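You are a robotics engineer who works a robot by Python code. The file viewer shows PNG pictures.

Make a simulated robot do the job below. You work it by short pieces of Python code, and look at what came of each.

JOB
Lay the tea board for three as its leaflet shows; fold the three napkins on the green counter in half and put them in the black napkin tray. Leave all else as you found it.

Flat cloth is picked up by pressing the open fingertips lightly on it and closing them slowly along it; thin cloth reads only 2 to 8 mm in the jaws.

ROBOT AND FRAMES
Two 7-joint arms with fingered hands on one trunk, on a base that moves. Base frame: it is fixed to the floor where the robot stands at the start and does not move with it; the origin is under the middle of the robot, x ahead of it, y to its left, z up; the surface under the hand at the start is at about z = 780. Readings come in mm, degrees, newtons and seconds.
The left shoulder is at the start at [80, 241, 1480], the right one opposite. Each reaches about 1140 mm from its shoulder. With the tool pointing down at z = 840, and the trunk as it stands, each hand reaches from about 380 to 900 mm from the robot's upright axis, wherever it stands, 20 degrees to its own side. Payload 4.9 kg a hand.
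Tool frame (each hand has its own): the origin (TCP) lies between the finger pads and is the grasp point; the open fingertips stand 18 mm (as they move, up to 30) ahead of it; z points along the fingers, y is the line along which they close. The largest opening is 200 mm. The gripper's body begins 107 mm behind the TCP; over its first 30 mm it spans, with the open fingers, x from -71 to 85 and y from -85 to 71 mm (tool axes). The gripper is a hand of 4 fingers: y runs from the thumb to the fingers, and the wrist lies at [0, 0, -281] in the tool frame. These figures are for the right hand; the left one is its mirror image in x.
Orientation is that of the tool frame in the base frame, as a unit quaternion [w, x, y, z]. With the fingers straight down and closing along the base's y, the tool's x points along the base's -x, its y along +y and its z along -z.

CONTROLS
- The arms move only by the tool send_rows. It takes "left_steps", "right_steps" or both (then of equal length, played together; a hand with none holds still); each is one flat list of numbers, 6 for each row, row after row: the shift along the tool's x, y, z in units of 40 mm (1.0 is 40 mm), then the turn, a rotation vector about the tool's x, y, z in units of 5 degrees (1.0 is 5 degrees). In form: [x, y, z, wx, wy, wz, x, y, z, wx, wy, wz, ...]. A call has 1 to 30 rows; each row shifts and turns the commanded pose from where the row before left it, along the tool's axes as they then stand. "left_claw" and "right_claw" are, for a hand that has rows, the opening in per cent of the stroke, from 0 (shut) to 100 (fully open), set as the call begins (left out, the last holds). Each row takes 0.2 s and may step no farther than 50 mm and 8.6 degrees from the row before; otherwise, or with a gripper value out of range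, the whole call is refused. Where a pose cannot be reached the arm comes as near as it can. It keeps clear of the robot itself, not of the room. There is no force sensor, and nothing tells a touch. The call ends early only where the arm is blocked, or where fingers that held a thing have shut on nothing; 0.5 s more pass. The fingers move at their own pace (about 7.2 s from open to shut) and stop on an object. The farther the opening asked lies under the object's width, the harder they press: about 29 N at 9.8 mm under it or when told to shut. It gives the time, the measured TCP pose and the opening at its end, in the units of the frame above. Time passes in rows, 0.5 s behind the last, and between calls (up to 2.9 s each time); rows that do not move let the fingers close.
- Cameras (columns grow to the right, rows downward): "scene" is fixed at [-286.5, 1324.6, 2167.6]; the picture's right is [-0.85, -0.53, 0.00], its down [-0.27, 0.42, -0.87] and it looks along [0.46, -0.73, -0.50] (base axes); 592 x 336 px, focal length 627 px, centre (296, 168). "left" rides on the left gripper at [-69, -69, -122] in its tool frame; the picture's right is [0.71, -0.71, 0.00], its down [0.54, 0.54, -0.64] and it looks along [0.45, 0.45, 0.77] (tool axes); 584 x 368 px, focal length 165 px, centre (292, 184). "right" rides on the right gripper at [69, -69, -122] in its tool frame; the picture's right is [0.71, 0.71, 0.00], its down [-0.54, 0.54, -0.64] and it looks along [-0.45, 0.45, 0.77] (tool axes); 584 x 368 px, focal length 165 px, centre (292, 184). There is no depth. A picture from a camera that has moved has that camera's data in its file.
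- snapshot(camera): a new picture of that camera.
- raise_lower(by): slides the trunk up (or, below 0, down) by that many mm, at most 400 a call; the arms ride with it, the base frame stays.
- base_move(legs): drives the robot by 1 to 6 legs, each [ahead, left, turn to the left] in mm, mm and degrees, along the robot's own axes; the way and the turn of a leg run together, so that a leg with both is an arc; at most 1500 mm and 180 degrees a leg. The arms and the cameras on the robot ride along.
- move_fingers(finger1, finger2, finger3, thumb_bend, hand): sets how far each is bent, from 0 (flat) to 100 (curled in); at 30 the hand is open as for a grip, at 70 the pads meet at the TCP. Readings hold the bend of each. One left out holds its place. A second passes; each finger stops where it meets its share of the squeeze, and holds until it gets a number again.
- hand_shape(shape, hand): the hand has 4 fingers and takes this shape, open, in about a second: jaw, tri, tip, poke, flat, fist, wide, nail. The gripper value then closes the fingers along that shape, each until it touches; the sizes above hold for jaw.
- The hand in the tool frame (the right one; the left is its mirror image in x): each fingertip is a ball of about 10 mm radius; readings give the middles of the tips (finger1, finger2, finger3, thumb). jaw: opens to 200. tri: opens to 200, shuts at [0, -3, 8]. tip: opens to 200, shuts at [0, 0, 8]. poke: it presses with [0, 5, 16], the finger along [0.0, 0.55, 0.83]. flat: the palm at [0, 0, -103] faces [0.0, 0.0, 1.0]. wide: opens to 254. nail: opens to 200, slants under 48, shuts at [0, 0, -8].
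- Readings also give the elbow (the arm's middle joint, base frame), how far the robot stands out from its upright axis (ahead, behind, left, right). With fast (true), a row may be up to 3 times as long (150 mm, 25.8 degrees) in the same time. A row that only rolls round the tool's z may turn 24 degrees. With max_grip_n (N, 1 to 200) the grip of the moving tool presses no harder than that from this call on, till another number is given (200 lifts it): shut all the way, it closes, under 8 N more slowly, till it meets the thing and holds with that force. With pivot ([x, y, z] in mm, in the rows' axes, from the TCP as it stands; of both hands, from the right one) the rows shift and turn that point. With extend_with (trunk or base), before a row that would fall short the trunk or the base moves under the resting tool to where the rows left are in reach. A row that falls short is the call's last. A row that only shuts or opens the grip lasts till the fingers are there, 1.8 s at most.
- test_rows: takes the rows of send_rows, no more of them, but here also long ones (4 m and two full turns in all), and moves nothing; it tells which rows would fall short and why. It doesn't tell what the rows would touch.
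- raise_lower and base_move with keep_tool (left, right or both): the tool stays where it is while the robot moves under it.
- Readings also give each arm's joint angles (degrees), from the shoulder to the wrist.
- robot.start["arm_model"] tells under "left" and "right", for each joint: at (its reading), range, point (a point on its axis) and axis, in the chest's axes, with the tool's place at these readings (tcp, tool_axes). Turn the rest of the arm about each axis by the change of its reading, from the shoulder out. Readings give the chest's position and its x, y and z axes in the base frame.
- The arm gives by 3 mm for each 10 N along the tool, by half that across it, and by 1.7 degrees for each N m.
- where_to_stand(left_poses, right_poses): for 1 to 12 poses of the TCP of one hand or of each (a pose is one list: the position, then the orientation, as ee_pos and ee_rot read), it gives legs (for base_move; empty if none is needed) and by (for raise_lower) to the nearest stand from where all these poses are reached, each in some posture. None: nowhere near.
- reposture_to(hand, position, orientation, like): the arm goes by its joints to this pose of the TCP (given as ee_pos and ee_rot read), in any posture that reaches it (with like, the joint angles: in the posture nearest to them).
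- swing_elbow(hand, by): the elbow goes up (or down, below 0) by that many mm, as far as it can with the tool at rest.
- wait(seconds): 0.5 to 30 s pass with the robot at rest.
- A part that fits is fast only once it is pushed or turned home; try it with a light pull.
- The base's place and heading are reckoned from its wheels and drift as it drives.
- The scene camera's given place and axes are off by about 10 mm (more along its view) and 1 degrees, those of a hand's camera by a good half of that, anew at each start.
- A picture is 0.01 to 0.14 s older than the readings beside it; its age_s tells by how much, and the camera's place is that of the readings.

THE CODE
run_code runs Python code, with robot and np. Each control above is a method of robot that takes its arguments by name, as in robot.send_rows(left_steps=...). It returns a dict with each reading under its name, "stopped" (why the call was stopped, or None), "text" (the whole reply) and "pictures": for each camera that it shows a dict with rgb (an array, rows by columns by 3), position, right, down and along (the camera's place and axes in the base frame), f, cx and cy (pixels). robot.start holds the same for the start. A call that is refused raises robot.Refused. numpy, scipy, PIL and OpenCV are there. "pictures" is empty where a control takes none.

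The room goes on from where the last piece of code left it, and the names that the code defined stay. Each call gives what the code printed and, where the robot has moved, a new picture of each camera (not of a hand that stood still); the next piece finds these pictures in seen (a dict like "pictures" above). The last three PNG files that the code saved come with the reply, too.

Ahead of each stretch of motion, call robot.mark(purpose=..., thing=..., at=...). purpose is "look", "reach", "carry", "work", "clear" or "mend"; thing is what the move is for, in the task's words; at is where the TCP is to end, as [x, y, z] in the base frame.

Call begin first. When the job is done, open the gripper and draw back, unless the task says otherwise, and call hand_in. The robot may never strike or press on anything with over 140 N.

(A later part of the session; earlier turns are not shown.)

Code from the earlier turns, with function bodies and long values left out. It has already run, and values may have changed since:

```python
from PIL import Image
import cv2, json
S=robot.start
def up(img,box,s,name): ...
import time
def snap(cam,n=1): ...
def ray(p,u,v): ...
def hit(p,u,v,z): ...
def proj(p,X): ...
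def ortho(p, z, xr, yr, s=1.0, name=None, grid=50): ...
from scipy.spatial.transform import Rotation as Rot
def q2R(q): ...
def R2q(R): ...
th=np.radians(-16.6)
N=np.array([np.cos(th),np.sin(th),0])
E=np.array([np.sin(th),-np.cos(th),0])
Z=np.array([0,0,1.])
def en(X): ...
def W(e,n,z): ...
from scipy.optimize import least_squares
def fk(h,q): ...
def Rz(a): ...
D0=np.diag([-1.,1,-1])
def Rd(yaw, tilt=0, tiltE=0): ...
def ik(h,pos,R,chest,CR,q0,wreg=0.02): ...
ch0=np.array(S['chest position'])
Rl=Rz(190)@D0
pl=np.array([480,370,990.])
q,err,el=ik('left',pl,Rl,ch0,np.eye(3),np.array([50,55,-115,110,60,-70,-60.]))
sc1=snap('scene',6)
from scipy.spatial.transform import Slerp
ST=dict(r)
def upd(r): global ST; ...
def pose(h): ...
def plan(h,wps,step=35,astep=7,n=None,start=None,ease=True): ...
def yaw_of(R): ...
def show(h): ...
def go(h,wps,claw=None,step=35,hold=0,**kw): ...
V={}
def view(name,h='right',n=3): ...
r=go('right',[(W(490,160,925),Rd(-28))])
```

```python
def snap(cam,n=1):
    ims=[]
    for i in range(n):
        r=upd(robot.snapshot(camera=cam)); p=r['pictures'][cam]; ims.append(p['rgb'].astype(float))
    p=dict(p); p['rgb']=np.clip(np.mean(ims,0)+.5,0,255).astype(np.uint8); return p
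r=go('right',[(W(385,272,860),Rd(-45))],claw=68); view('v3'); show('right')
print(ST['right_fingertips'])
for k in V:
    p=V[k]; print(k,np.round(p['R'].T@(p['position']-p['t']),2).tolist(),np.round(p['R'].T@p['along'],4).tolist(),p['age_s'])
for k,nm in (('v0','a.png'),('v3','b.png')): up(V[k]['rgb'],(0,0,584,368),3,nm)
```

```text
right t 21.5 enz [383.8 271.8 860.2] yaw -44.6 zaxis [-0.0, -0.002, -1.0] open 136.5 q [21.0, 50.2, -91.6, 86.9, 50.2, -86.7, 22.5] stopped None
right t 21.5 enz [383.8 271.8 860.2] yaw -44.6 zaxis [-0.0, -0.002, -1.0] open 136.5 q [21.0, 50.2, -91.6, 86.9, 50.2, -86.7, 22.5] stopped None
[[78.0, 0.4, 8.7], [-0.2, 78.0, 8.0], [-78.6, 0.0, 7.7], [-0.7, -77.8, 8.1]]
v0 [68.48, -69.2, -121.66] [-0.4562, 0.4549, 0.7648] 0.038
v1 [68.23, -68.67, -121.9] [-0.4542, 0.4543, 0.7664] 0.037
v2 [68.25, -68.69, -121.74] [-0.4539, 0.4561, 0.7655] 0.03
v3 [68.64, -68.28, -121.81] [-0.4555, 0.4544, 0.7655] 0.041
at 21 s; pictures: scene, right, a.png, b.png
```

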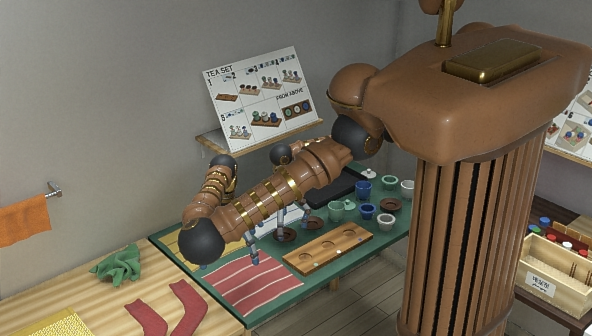

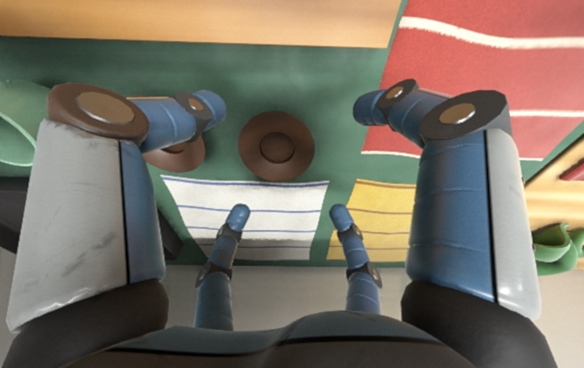

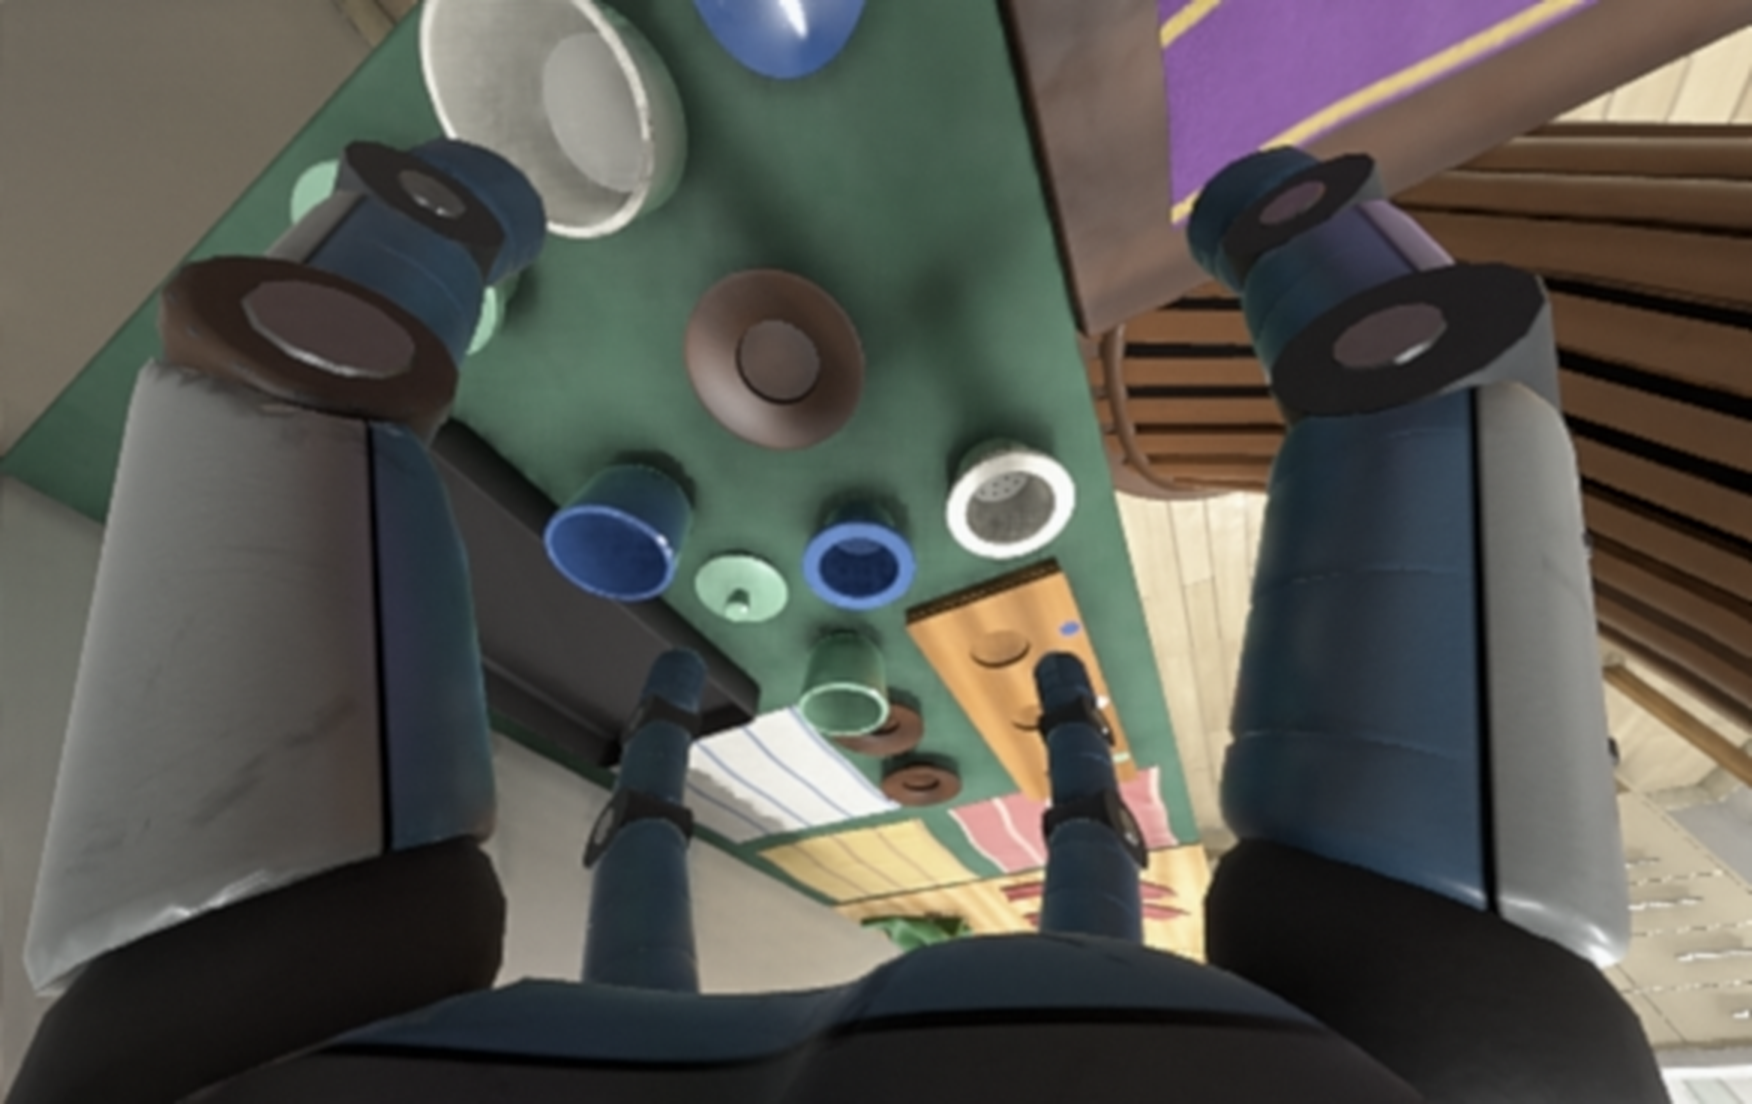

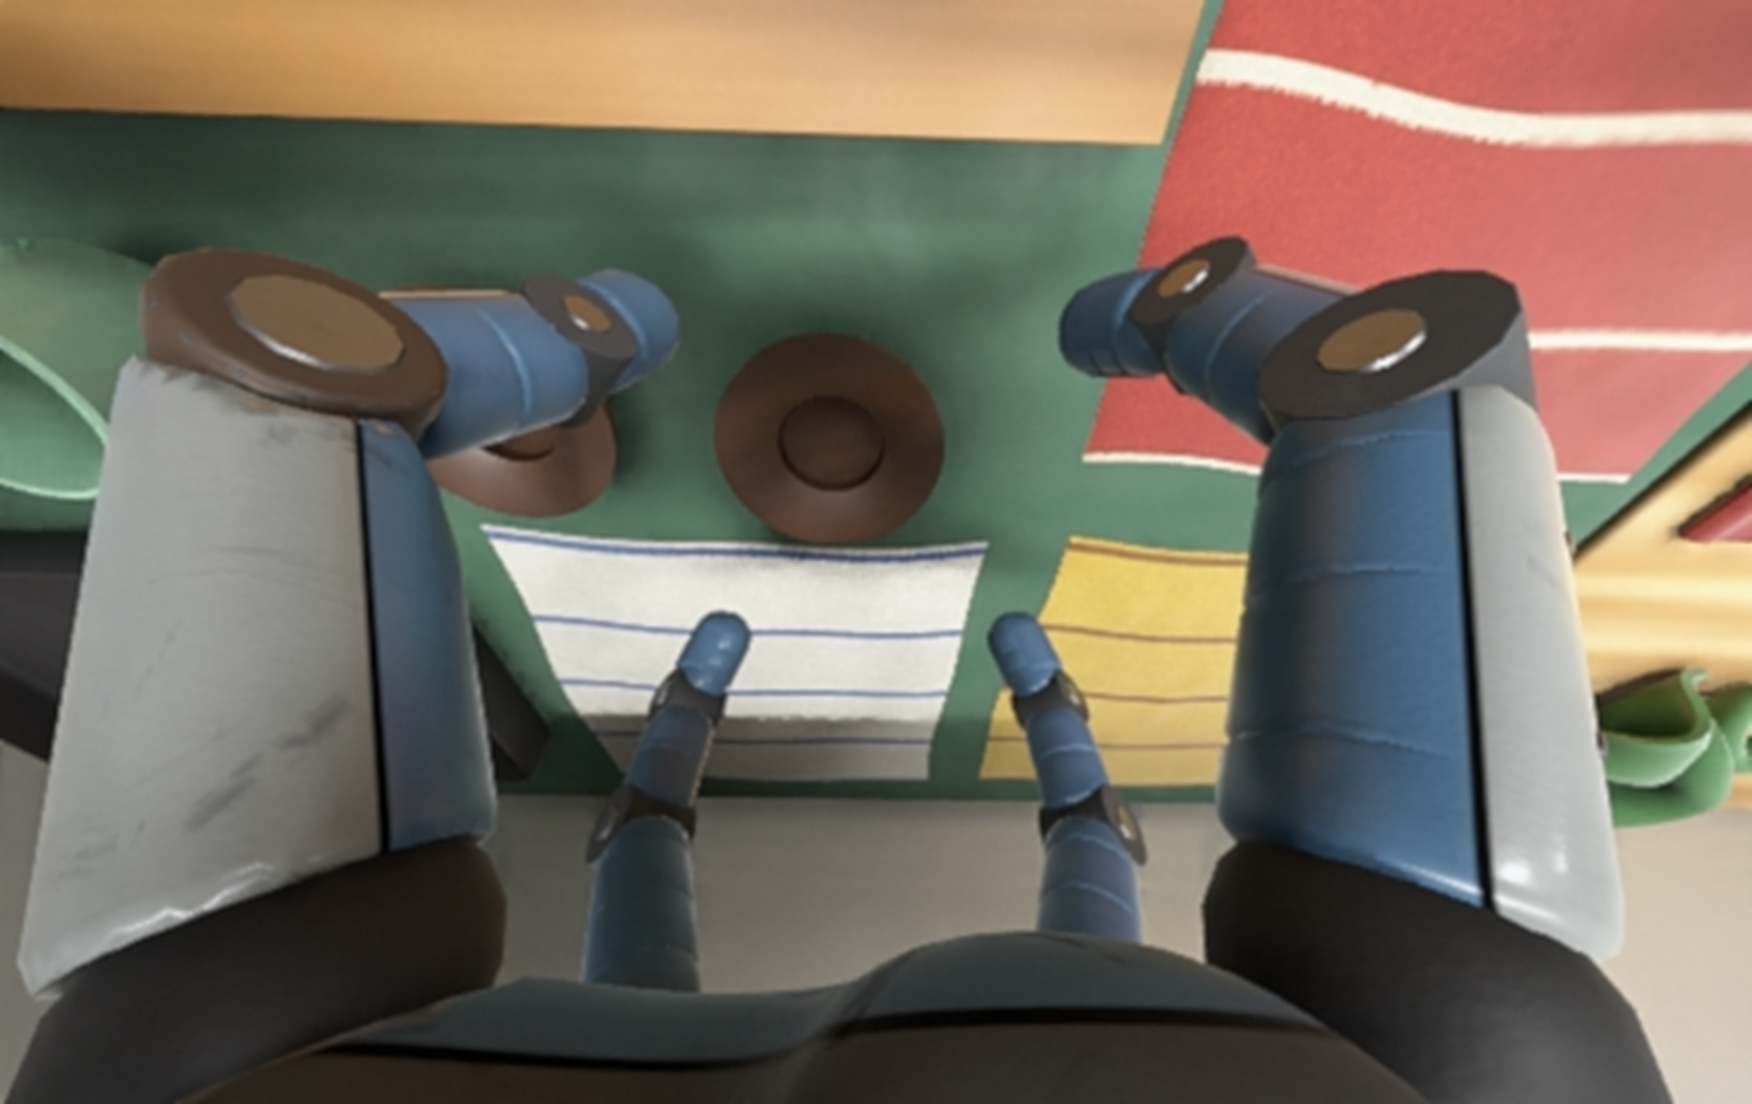

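```python
obs={'v0':dict(db=(1069,628),bfr=(907,626),bnr=(1058,571),rb=(1000,648),wnr=(796,708),wnl=(899,807),knob=(736,606),sA=(921,781),gc=(843,708)),
'v1':dict(db=(1046,357),dw=(1155,478),dg=(1236,567),bfr=(826,433),bnr=(982,253),bfl=(1139,671),rb=(966,428),rw=(1079,531),rg=(1162,605),wnr=(784,607),wnl=(982,717),wfl=(829,799),ynr=(1012,732),yfr=(856,808),knob=(614,467),sB=(880,604)),
'v2':dict(db=(685,39),dw=(981,165),bfl=(1162,506),rb=(677,222),rw=(928,310),rg=(1135,384),wnr=(688,562),wfl=(897,777),rfr=(1077,609),yfr=(933,783),sB=(763,520),sA=(951,582)),
'v3':dict(bfl=(1162,144),wnr=(481,524),wnl=(988,542),wfl=(926,779),rfr=(1083,461),ynr=(1070,536),yfr=(979,777),sA=(830,445))}
CAL={'right':np.zeros(8),'left':np.zeros(8)}
def cam(p,c=None,dv=None):
    c=CAL[p['h']] if c is None else c
    M=np.array([p['right'],p['down'],p['along']]).T
    u,_,vt=np.linalg.svd(M); M=u@vt
    pos=p['position']+M@c[:3]; M=M@Rot.from_rotvec(np.radians(c[3:6])).as_matrix()
    if dv is not None: pos=pos+dv[:3]; M=Rot.from_rotvec(np.radians(dv[3:])).as_matrix()@M
    return dict(p,position=pos,right=M[:,0],down=M[:,1],along=M[:,2],f=p['f']*(1+c[6]/100),k=c[7]/100)
def proj(p,X):
    X=np.asarray(X,float)-p['position']; a=X@p['along']; x=(X@p['right'])/a; y=(X@p['down'])/a
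    s=1+p.get('k',0)*(x*x+y*y)
    return np.stack([p['cx']+p['f']*x*s,p['cy']+p['f']*y*s],-1)
def ray(p,u,v):
    x=(u-p['cx'])/p['f']; y=(v-p['cy'])/p['f']; x0,y0=x,y
    for i in range(5):
        s=1+p.get('k',0)*(x*x+y*y); x=x0/s; y=y0/s
    d=p['along']+p['right']*x+p['down']*y; return d/np.linalg.norm(d)
names=sorted({n for o in obs.values() for n in o if sum(n in oo for oo in obs.values())>1})
X0=np.array([next(hit(V[k],*(np.array(o[n])/3),790) for k,o in obs.items() if n in o) for n in names])
for sig in ([4,4,4,.7,.7,.7,.01,.01],[4,4,4,.7,.7,.7,3,3]):
    def f(x):
        c=x[:8]; X=x[8:].reshape(-1,3); res=[c/np.array(sig)]
        for k,o in obs.items():
            p=cam(V[k],c)
            for n,uv in o.items():
                if n in names: res.append((proj(p,X[names.index(n)])-np.array(uv)/3)/0.5)
        return np.concatenate(res)
    s=least_squares(f,np.r_[np.zeros(8),X0.ravel()],loss='soft_l1')
    print(np.round(s.x[:8],2).tolist(),'rms px',np.sqrt(np.mean(s.fun[8:]**2))*.5, np.round(np.sqrt(np.diag(np.linalg.inv(s.jac.T@s.jac))[:8]),2).tolist())
    for n,X in zip(names,s.x[8:].reshape(-1,3)): print('  ',n,en(X),end=';')
    print()
    if sig[-1]<1: CAL['right']=s.x[:8].copy()
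p=V['v3']; pc=cam(p)
print([proj(pc,p['t']+p['R']@t)*3 for t in p['tips']])
```

```text
[0.72, 3.37, 2.61, -0.16, 0.43, -0.6, 0.0, 0.0] rms px 0.2709137349714988 [3.25, 5.12, 4.79, 0.18, 0.34, 0.51, 0.01, 0.01]
   bfl [305.5 179.7 806.5];   bfr [645.9 176.  807.1];   bnr [645.8  58.4 804.6];   db [585.6  67.3 806.6];   dw [475.2  68.1 806.3];   knob [728.4 272.4 813.1];   rb [586.1 122.1 805. ];   rfr [290.  287.7 788.9];   rg [365.7 123.2 805.3];   rw [476.  122.1 807. ];   sA [400.2 274.8 803.3];   sB [528.4 263.2 805. ];   wfl [334.5 580.7 792. ];   wnl [323.6 336.8 786.2];   wnr [573.3 328.1 789.6];   yfr [291.  580.5 790.8];   ynr [285.  328.9 790.2];
[0.7, 3.24, 2.45, -0.24, 0.45, -0.55, 0.37, 0.14] rms px 0.27238889706358677 [3.28, 5.03, 4.69, 0.34, 0.38, 0.57, 1.07, 1.05]
   bfl [305.6 180.2 806.7];   bfr [645.4 176.3 806.9];   bnr [645.3  59.  804.5];   db [585.1  67.9 806.4];   dw [475.   68.7 806.2];   knob [727.7 272.6 812.7];   rb [585.6 122.6 804.8];   rfr [290.2 288.2 789. ];   rg [365.6 123.9 805.3];   rw [475.8 122.7 807. ];   sA [400.1 275.2 803.1];   sB [528.1 263.5 804.9];   wfl [334.8 580.4 792. ];   wnl [323.6 337.2 786.1];   wnr [572.8 328.4 789.3];   yfr [291.4 580.3 790.9];   ynr [285.1 329.4 790.1];
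[array([1091.7,  333.4]), array([1009. ,  627.1]), array([727.8, 625.3]), array([648.8, 329.4])]
at 21 s; pictures: none, as the robot has not moved
```

```python
from scipy.ndimage import map_coordinates, gaussian_filter
def fmask(p):
    m=np.zeros((368,584),np.uint8); pc=cam(p)
    if p['h']!='right': return m
    uv=[proj(pc,p['t']+p['R']@t) for t in p['tips']]
    def cap(a,ra,b,rb):
        for s in np.linspace(0,1,30): cv2.circle(m,tuple(np.round(np.array(a)*(1-s)+np.array(b)*s).astype(int).tolist()),int(ra*(1-s)+rb*s),255,-1)
    cap(uv[0]*0+uv[0],0,uv[0],0)
    o=sorted(uv,key=lambda a:a[1]); near=sorted(o[:2],key=lambda a:a[0]); far=sorted(o[2:],key=lambda a:a[0])
    cap(near[0]+[-8,-4],22,(95,112),36); cap(near[1]+[8,-4],22,(480,116),34)
    cap(near[0]+[-25,-10],22,(60,105),26); cap(near[1]+[30,-14],22,(500,108),26)
    cv2.fillPoly(m,[np.array([(22,110),(138,135),(152,170),(170,275),(172,368),(0,368),(0,300)]),np.array([(530,110),(420,135),(408,200),(398,290),(398,368),(562,368)])],255)
    cap(far[0]+[0,3],11,(213,275),20); cap(far[1]+[0,3],11,(365,275),20); m[285:]=255
    return m
def circ(c,r,a): return np.array(c)[None]+r*(np.cos(a)[:,None]*E+np.sin(a)[:,None]*N)
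def edges(p,pts_fun,ts,win=2.0,thr=4,mask=True):
    if 'sm' not in p: p['sm']=gaussian_filter(p['rgb'].astype(float),(0.5,0.5,0)); p['mask']=fmask(p)
    pc=cam(p,dv=p.get('dv')); uv=proj(pc,pts_fun(ts)); tg=proj(pc,pts_fun(ts+1e-3))-uv; tg/=np.linalg.norm(tg,axis=1)[:,None]; nr=np.c_[tg[:,1],-tg[:,0]]
    ss=np.arange(-win-.5,win+.51,.25); out=[]
    for t,a,nn in zip(ts,uv,nr):
        if not(3<a[0]<580 and 3<a[1]<364): continue
        if mask and p['mask'][int(a[1]),int(a[0])]: continue
        q=a[None]+ss[:,None]*nn-0.5
        pr=np.stack([map_coordinates(p['sm'][...,k],[q[:,1],q[:,0]],order=1) for k in range(3)],1)
        g=np.linalg.norm(pr[4:]-pr[:-4],axis=1); s2=ss[2:-2]; i=int(np.argmax(g))
        if i in(0,len(g)-1) or g[i]<thr: continue
        d=0.5*(g[i-1]-g[i+1])/(g[i-1]-2*g[i]+g[i+1]-1e-9)
        out.append([t,*(a+(s2[i]+.25*d)*nn),*nn,g[i]])
    return np.array(out).reshape(-1,6)
# rough start values (e,n,z,r)
C=dict(rb=[586,122,806,22],rw=[476,122,806,22],rg=[366,123,806,22],db=[585.6,67.3,806.5,7.5],dw=[475.3,68,806.5,7.5],dg=[365.5,69,806.5,7.5],
 sA=[400,275,805,45],sB=[528,263,805,45])
def tri(lst):
    A=np.zeros((3,3));b=np.zeros(3)
    for k,uv in lst:
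        p=cam(V[k]); d=ray(p,uv[0]/3,uv[1]/3); M=np.eye(3)-np.outer(d,d); A+=M; b+=M@p['position']
    return en(np.linalg.solve(A,b))
def rough(k,pts,z):
    p=cam(V[k]); Q=np.array([en(hit(p,u/3,v/3,z))[:2] for u,v in pts])
    s=np.linalg.lstsq(np.c_[2*Q,np.ones(len(Q))],(Q**2).sum(1),rcond=None)[0]
    return np.array([s[0],s[1],z,np.sqrt(s[2]+s[0]**2+s[1]**2)])
for z in (845,855,865): print('gc',rough('v0',[(799,707),(843,682),(888,710),(845,736)],z),rough('v1',[(715,552),(770,511),(833,560),(780,601)],z),rough('v2',[(453,455),(505,419),(609,505),(560,546)],z))
for z in (825,835,845): print('ws',rough('v0',[(946,510),(1018,448),(1075,495),(1003,559)],z),rough('v1',[(705,100),(810,236),(903,130),(745,0)],z),'bs',rough('v0',[(803,565),(858,521),(915,565),(860,610)],z),rough('v1',[(660,241),(760,340),(700,406),(612,345)],z))
for z in (790,795,800,805): print('gl',rough('v0',[(694,583),(735,554),(788,595),(750,622)],z),rough('v1',[(567,435),(610,400),(683,462),(643,499)],z),'sC',rough('v0',[(684,350),(770,268),(864,365),(785,449)],z),rough('v1',[(278,0),(490,199),(554,110),(370,125)],z))
print(rough('v2',[(616,200),(662,152),(735,240),(692,291)],806),rough('v3',[(713,440),(828,333),(945,440),(830,542)],805),rough('v3',[(778,440),(831,395),(885,442),(832,490)],798))
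```

```text
gc [620.3 244.3 845.   35.7] [628.6 244.6 845.   35.1] [635.3 246.4 845.   35.4]
gc [633.8 236.  855.   34. ] [632.2 236.3 855.   33.5] [629.4 237.7 855.   33.6]
gc [647.2 227.6 865.   32.4] [635.8 227.9 865.   32. ] [623.4 229.  865.   31.9]
ws [728.3  72.5 825.   37.6] [731.7  73.3 825.   35.9] bs [727.8 171.7 825.   36.7] [731.9 170.9 825.   36. ]
ws [736.1  72.2 835.   36. ] [730.8  72.7 835.   34.4] bs [735.6 167.2 835.   35.1] [731.  166.3 835.   34.5]
ws [743.8  71.9 845.   34.4] [729.9  72.1 845.   33. ] bs [743.3 162.6 845.   33.5] [730.1 161.6 845.   33. ]
gl [723.5 276.8 790.   35.4] [728.2 277.2 790.   34.7] sC [849.3 157.3 790.   48.1] [862.6 154.2 790.   48.2]
gl [727.  272.8 795.   34.8] [727.9 273.2 795.   34. ] sC [850.4 155.6 795.   47.2] [859.9 152.5 795.   47.3]
gl [730.4 268.9 800.   34.1] [727.5 269.3 800.   33.4] sC [851.5 153.9 800.   46.3] [857.1 150.8 800.   46.5]
gl [733.9 265.  805.   33.4] [727.2 265.4 805.   32.8] sC [852.6 152.1 805.   45.4] [854.4 149.1 805.   45.6]
[585.9 123.7 806.   23.8] [400.3 277.3 805.   46. ] [400.1 277.7 798.   21.8]
at 21 s; pictures: none, as the robot has not moved
```

```python
C.update(gc=[632,236.5,854,34],ws=[731,72.7,829,35],bs=[731.5,169,829,35],gl=[728,273,796,34],sC=[853,150.5,806,45.5],
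  wA=[400,275,800,22],wB=[528,263,800,22],wC=[853,150.5,800,22])
for k in('rb','rw','rg'): C[k][3]=23.5
USE={'v0':'rb db sA gc ws bs gl sC wC wA'.split(),'v1':'rb rw rg db dw dg sA sB gc ws bs gl sC wA wB wC'.split(),'v2':'rb rw rg db dw sA sB gc wA wB'.split(),'v3':'sA wA sB'.split()}
# groups that share height and radius
G=dict(rb='r',rw='r',rg='r',db='d',dw='d',dg='d',sA='s',sB='s',sC='s',wA='w',wB='w',wC='w',ws='st',bs='st')
ANG=np.linspace(0,2*np.pi,60,endpoint=False)
def cfun(c): return lambda a: circ(W(*c[:3]),c[3],a)
def tipfun(p,i,r,pc=None):
    pc=pc or cam(p); X=p['t']+p['R']@p['tips'][i]; d=X-pc['position']; L=np.linalg.norm(d); d/=L
    inw=p['R']@(-np.r_[p['tips'][i][:2],0]/np.linalg.norm(p['tips'][i][:2])*0.6+np.array([0,0,0.8]))
    a=inw-d*(inw@d); a/=np.linalg.norm(a); b=np.cross(d,a); rr=r*L/np.sqrt(L*L-r*r)
    return lambda t: X[None]+rr*(np.cos(t)[:,None]*a+np.sin(t)[:,None]*b)
def overlay(k,name,cs=None,s=3,box=None,tips=True,extra=None):
    p=V[k]; pc=cam(p,dv=p.get('dv')); im=np.array(Image.fromarray(p['rgb']).resize((584*s,368*s),Image.BICUBIC))
    a=np.linspace(0,2*np.pi,48,endpoint=False)
    L=[cfun(C[n] if isinstance(n,str) else n)(a) for n in (cs if cs is not None else USE[k])]
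    if tips: L+=[tipfun(p,i,TR)(a) for i in range(4)]
    if extra is not None: L+=extra
    for P in L:
        for uv in proj(pc,P)*s:
            if np.all(np.abs(uv)<1e4): cv2.circle(im,(int(uv[0]),int(uv[1])),1,(255,0,0),-1)
    if box: im=im[box[1]*s:box[3]*s,box[0]*s:box[2]*s]
    Image.fromarray(im).save(name)
TR=10.5
def BA(win=2.0,usetips=False,keys=None,sigv=(0.4,0.06)):
    global TR
    keys=keys or list(USE); ns=sorted({n for k in keys for n in USE[k]}); gs=sorted({G.get(n,n) for n in ns})
    ED=[(k,n,edges(V[k],cfun(C[n]),ANG if C[n][3]>12 else ANG[::3],win)) for k in keys for n in USE[k]]
    TD=[(k,i,edges(V[k],tipfun(V[k],i,TR),np.linspace(-1.0,1.0,12),win+2,mask=False)) for k in keys for i in range(4)] if usetips else []
    x0=np.r_[CAL['right'],TR,np.ravel([C[n][:2] for n in ns]),np.ravel([next(C[n][2:] for n in ns if G.get(n,n)==g) for g in gs]),np.zeros(6*len(keys))]
    def un(x):
        xy=x[9:9+2*len(ns)].reshape(-1,2); zr=x[9+2*len(ns):9+2*len(ns)+2*len(gs)].reshape(-1,2)
        return {n:np.r_[xy[i],zr[gs.index(G.get(n,n))]] for i,n in enumerate(ns)},x[-6*len(keys):].reshape(-1,6)
    def f(x):
        cc,dv=un(x); res=[x[:8]/np.array([4,4,4,.7,.7,.7,.02,.02]),[(x[8]-10)/2],(dv/np.array([sigv[0]]*3+[sigv[1]]*3)).ravel()]
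        pcs={k:cam(V[k],x[:8],dv[i]) for i,k in enumerate(keys)}
        for k,n,e in ED:
            if len(e): res.append(((proj(pcs[k],cfun(cc[n])(e[:,0]))-e[:,1:3])*e[:,3:5]).sum(1)/0.6)
        for k,i,e in TD:
            pc=cam(V[k],x[:8])
            if len(e): res.append(((proj(pc,tipfun(V[k],i,x[8],pc)(e[:,0]))-e[:,1:3])*e[:,3:5]).sum(1)/1.5)
        return np.concatenate(res)
    s=least_squares(f,x0,loss='soft_l1',f_scale=0.7,max_nfev=25)
    cc,dv=un(s.x); C.update(cc); CAL['right']=s.x[:8].copy(); TR=s.x[8]
    for i,k in enumerate(keys): V[k]['dv']=dv[i]
    print('cal',np.round(s.x[:9],2).tolist(),'med',np.round(np.median(np.abs(s.fun))*.6,2),np.round(np.sqrt(np.diag(np.linalg.pinv(s.jac.T@s.jac))[:6]),2).tolist())
t0=time.time()
BA(2.0);BA(1.5); print(time.time()-t0)
for n in C: print(n,np.array(C[n]),end='; ')
overlay('v1','a.png');overlay('v2','b.png');overlay('v3','c.png')
```

```text
cal [-0.64, 6.67, 3.88, 0.16, 0.42, -0.29, 0.0, 0.0, 10.0] med 0.21 [3.36, 8.9, 8.16, 0.09, 0.32, 0.4]
cal [-2.04, 9.01, 4.03, 0.24, 0.45, -0.25, 0.0, -0.0, 10.0] med 0.19 [4.08, 10.38, 8.8, 0.09, 0.36, 0.45]
2.2693982124328613
rb [586.  126.7 810.5  23.7]; rw [476.7 127.5 810.5  23.7]; rg [367.4 128.7 810.5  23.7]; db [585.5  71.3 811.7   7.5]; dw [476.2  72.4 811.7   7.5]; dg [366.8  73.9 811.7   7.5]; sA [402.1 279.  810.8  44.7]; sB [528.9 266.7 810.8  44.7]; gc [631.7 241.1 856.   33.3]; ws [730.5  76.4 834.2  34.8]; bs [731.4 172.4 834.2  34.8]; gl [727.4 274.  799.6  33.1]; sC [851.2 154.1 810.8  44.7]; wA [402.2 279.2 804.4  21.2]; wB [529.5 266.9 804.4  21.2]; wC [851.4 154.4 804.4  21.2];
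at 21 s; pictures: a.png, b.png, c.png
```

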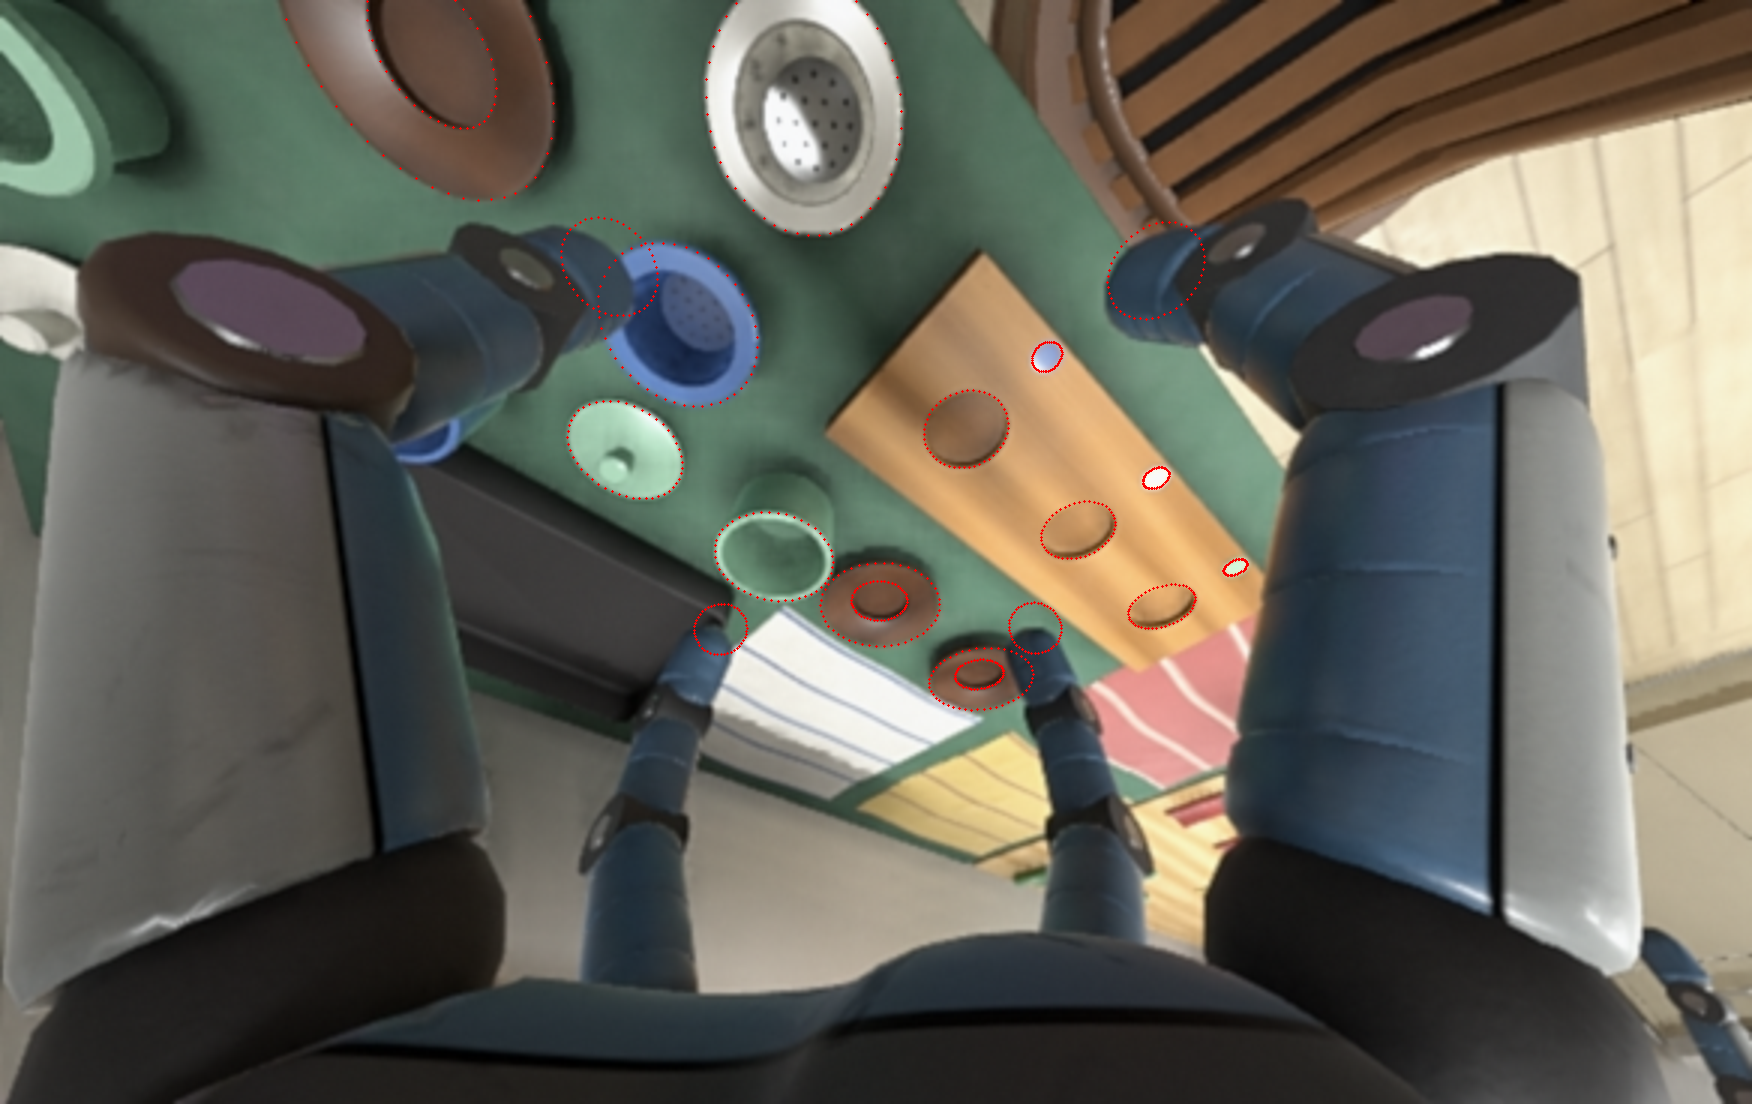

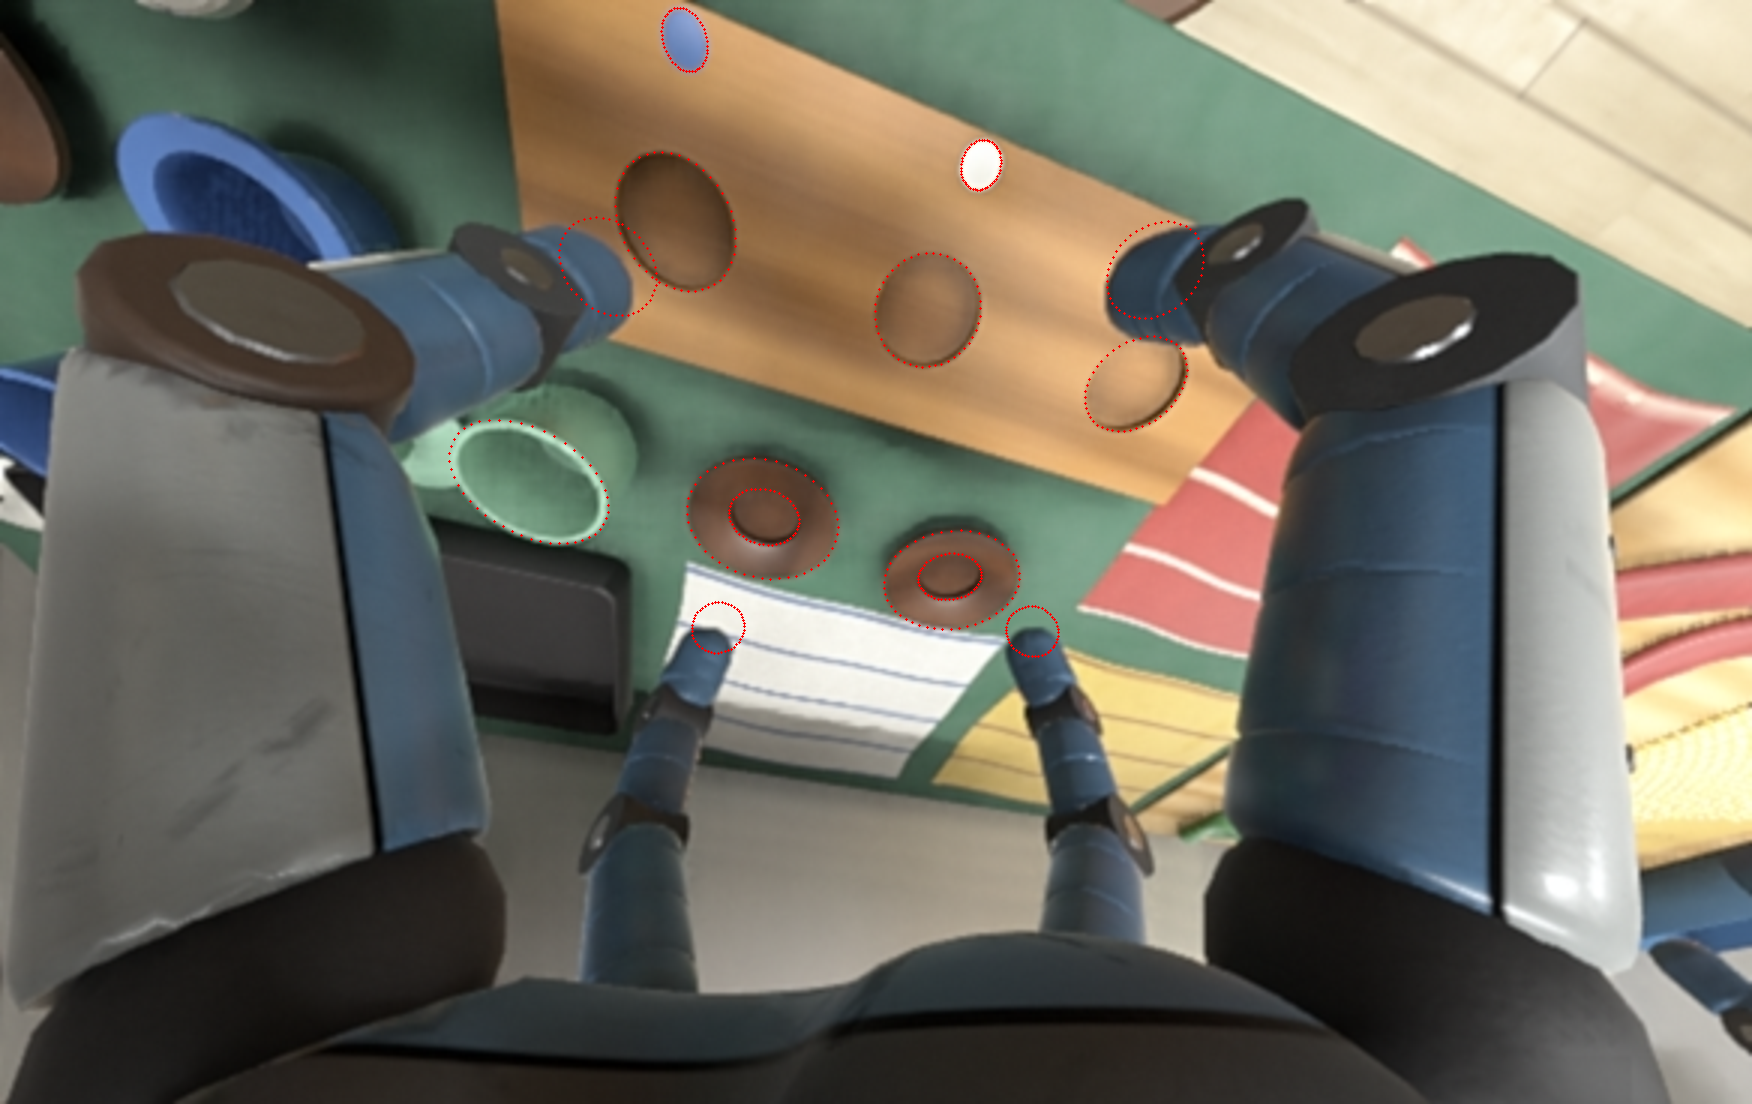

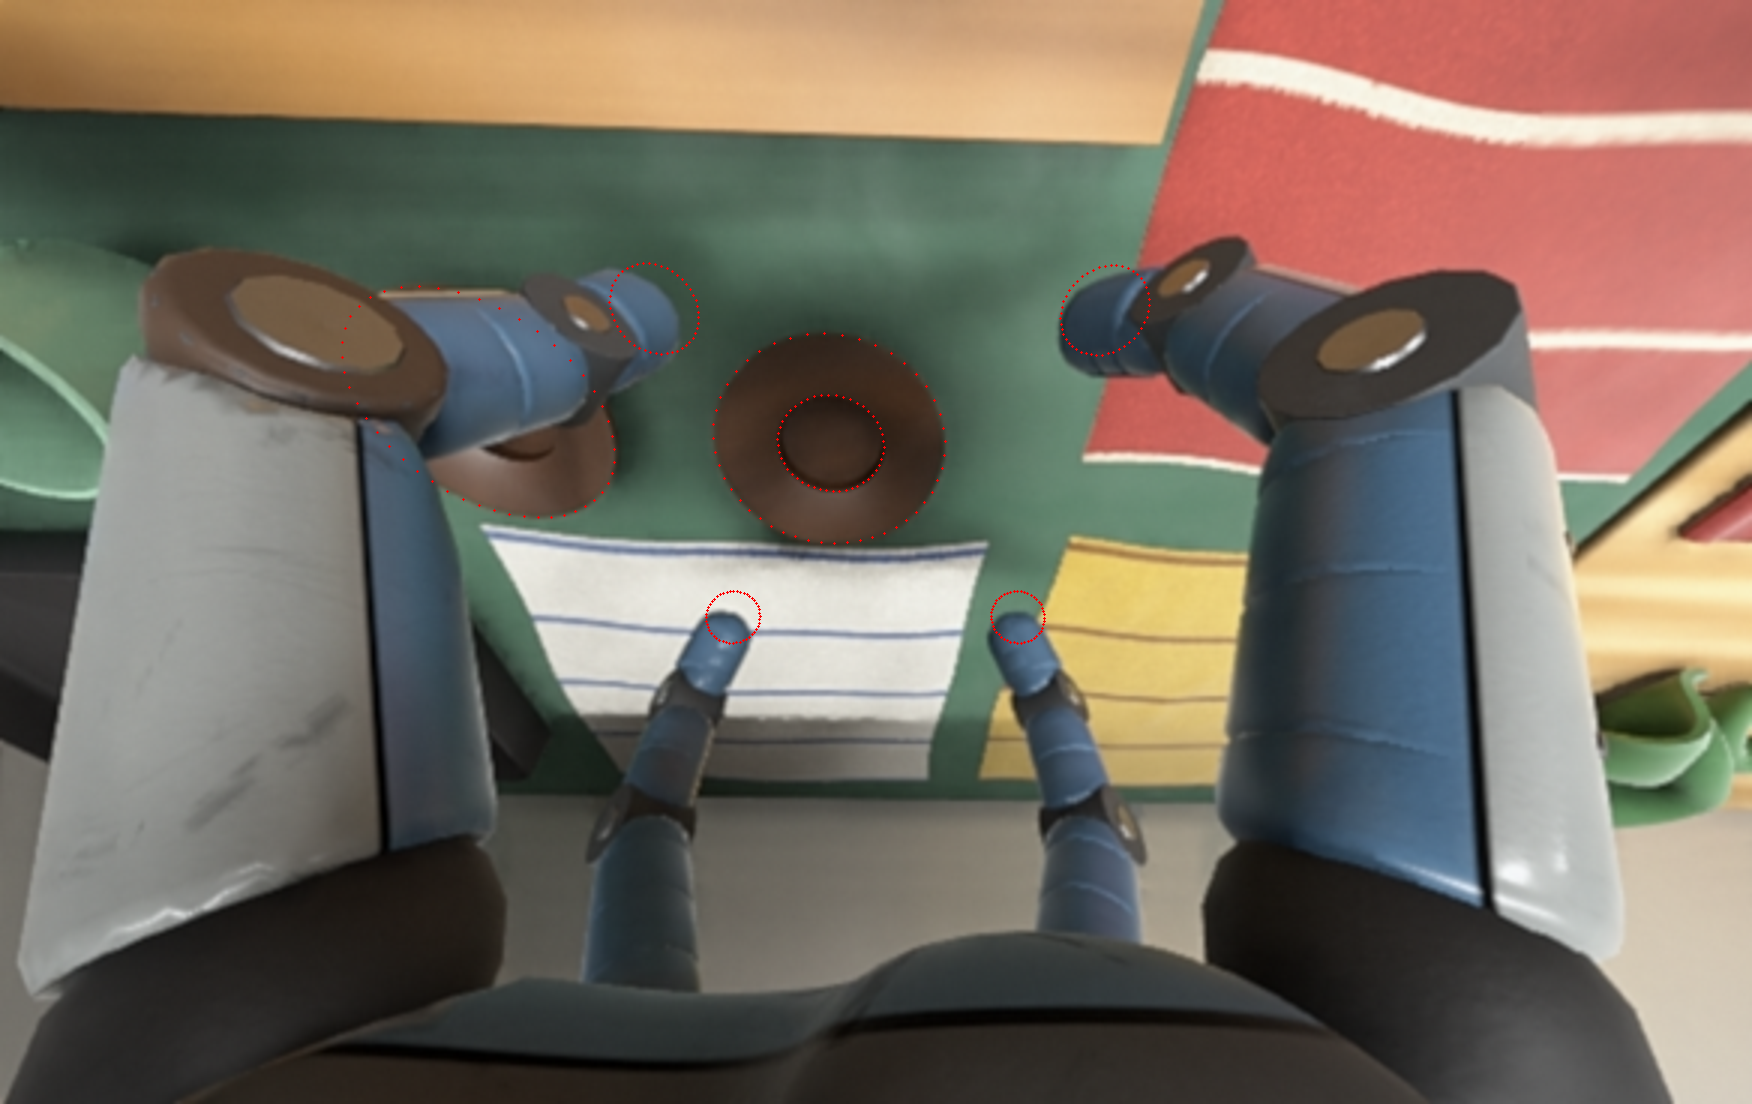

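```python
def reseat(cnew):
    # move all circles along with a change of calibration (keeps them on their pixels)
    for n in C:
        ks=[k for k in USE if n in USE[k]]
        if not ks: continue
        A=np.zeros((3,3));b=np.zeros(3)
        for k in ks:
            uv=proj(cam(V[k]),W(*C[n][:3])); p=cam(V[k],cnew); d=ray(p,*uv); M=np.eye(3)-np.outer(d,d); A+=M; b+=M@p['position']
        C[n]=np.r_[en(np.linalg.solve(A,b)),C[n][3]]
    CAL['right']=np.array(cnew,float)
man={'v3':{0:[(610,269),(650,281),(672,305),(679,332),(670,358)],3:[(1085,287),(1063,315),(1060,345),(1075,370)]}}
print(V['v3']['tips'])
reseat([1,0,3,0.1,0.43,-0.4,0,0])
for i in range(3): BA(2.0,usetips=True)
for n in C: print(n,np.array(C[n]),end='; ')
overlay('v3','a.png',s=6,box=(170,70,410,240));overlay('v0','b.png',s=5,box=(130,30,460,250))
```

```text
[[ 78.    0.4   8.7]
 [ -0.2  78.    8. ]
 [-78.6   0.    7.7]
 [ -0.7 -77.8   8.1]]
cal [0.64, -1.13, 8.1, 0.17, 0.49, -0.34, 0.0, -0.0, 10.62] med 0.22 [0.42, 0.58, 1.4, 0.09, 0.1, 0.1]
cal [1.02, -0.74, 12.32, 0.18, 0.36, -0.18, 0.0, -0.0, 11.2] med 0.21 [0.33, 0.57, 1.14, 0.09, 0.1, 0.09]
cal [1.07, 0.63, 12.71, 0.29, 0.36, -0.1, -0.0, -0.0, 10.97] med 0.21 [0.32, 0.42, 0.88, 0.09, 0.1, 0.09]
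rb [583.8 124.7 797.2  23.8]; rw [474.  125.8 797.2  23.8]; rg [364.1 127.3 797.2  23.8]; db [583.2  68.8 798.3   7.6]; dw [473.3  70.5 798.3   7.6]; dg [19839.3 -5181.6   798.3     7.6]; sA [399.3 278.5 797.2  45. ]; sB [526.8 265.7 797.2  45. ]; gc [630.1 239.1 843.3  33.2]; ws [728.8  73.7 820.7  35. ]; bs [730.  170.4 820.7  35. ]; gl [726.3 272.5 785.9  33.3]; sC [850.5 151.5 797.2  45. ]; wA [399.5 278.7 790.6  21.3]; wB [527.3 266.1 790.6  21.3]; wC [850.7 152.  790.6  21.3];
at 21 s; pictures: a.png, b.png
```

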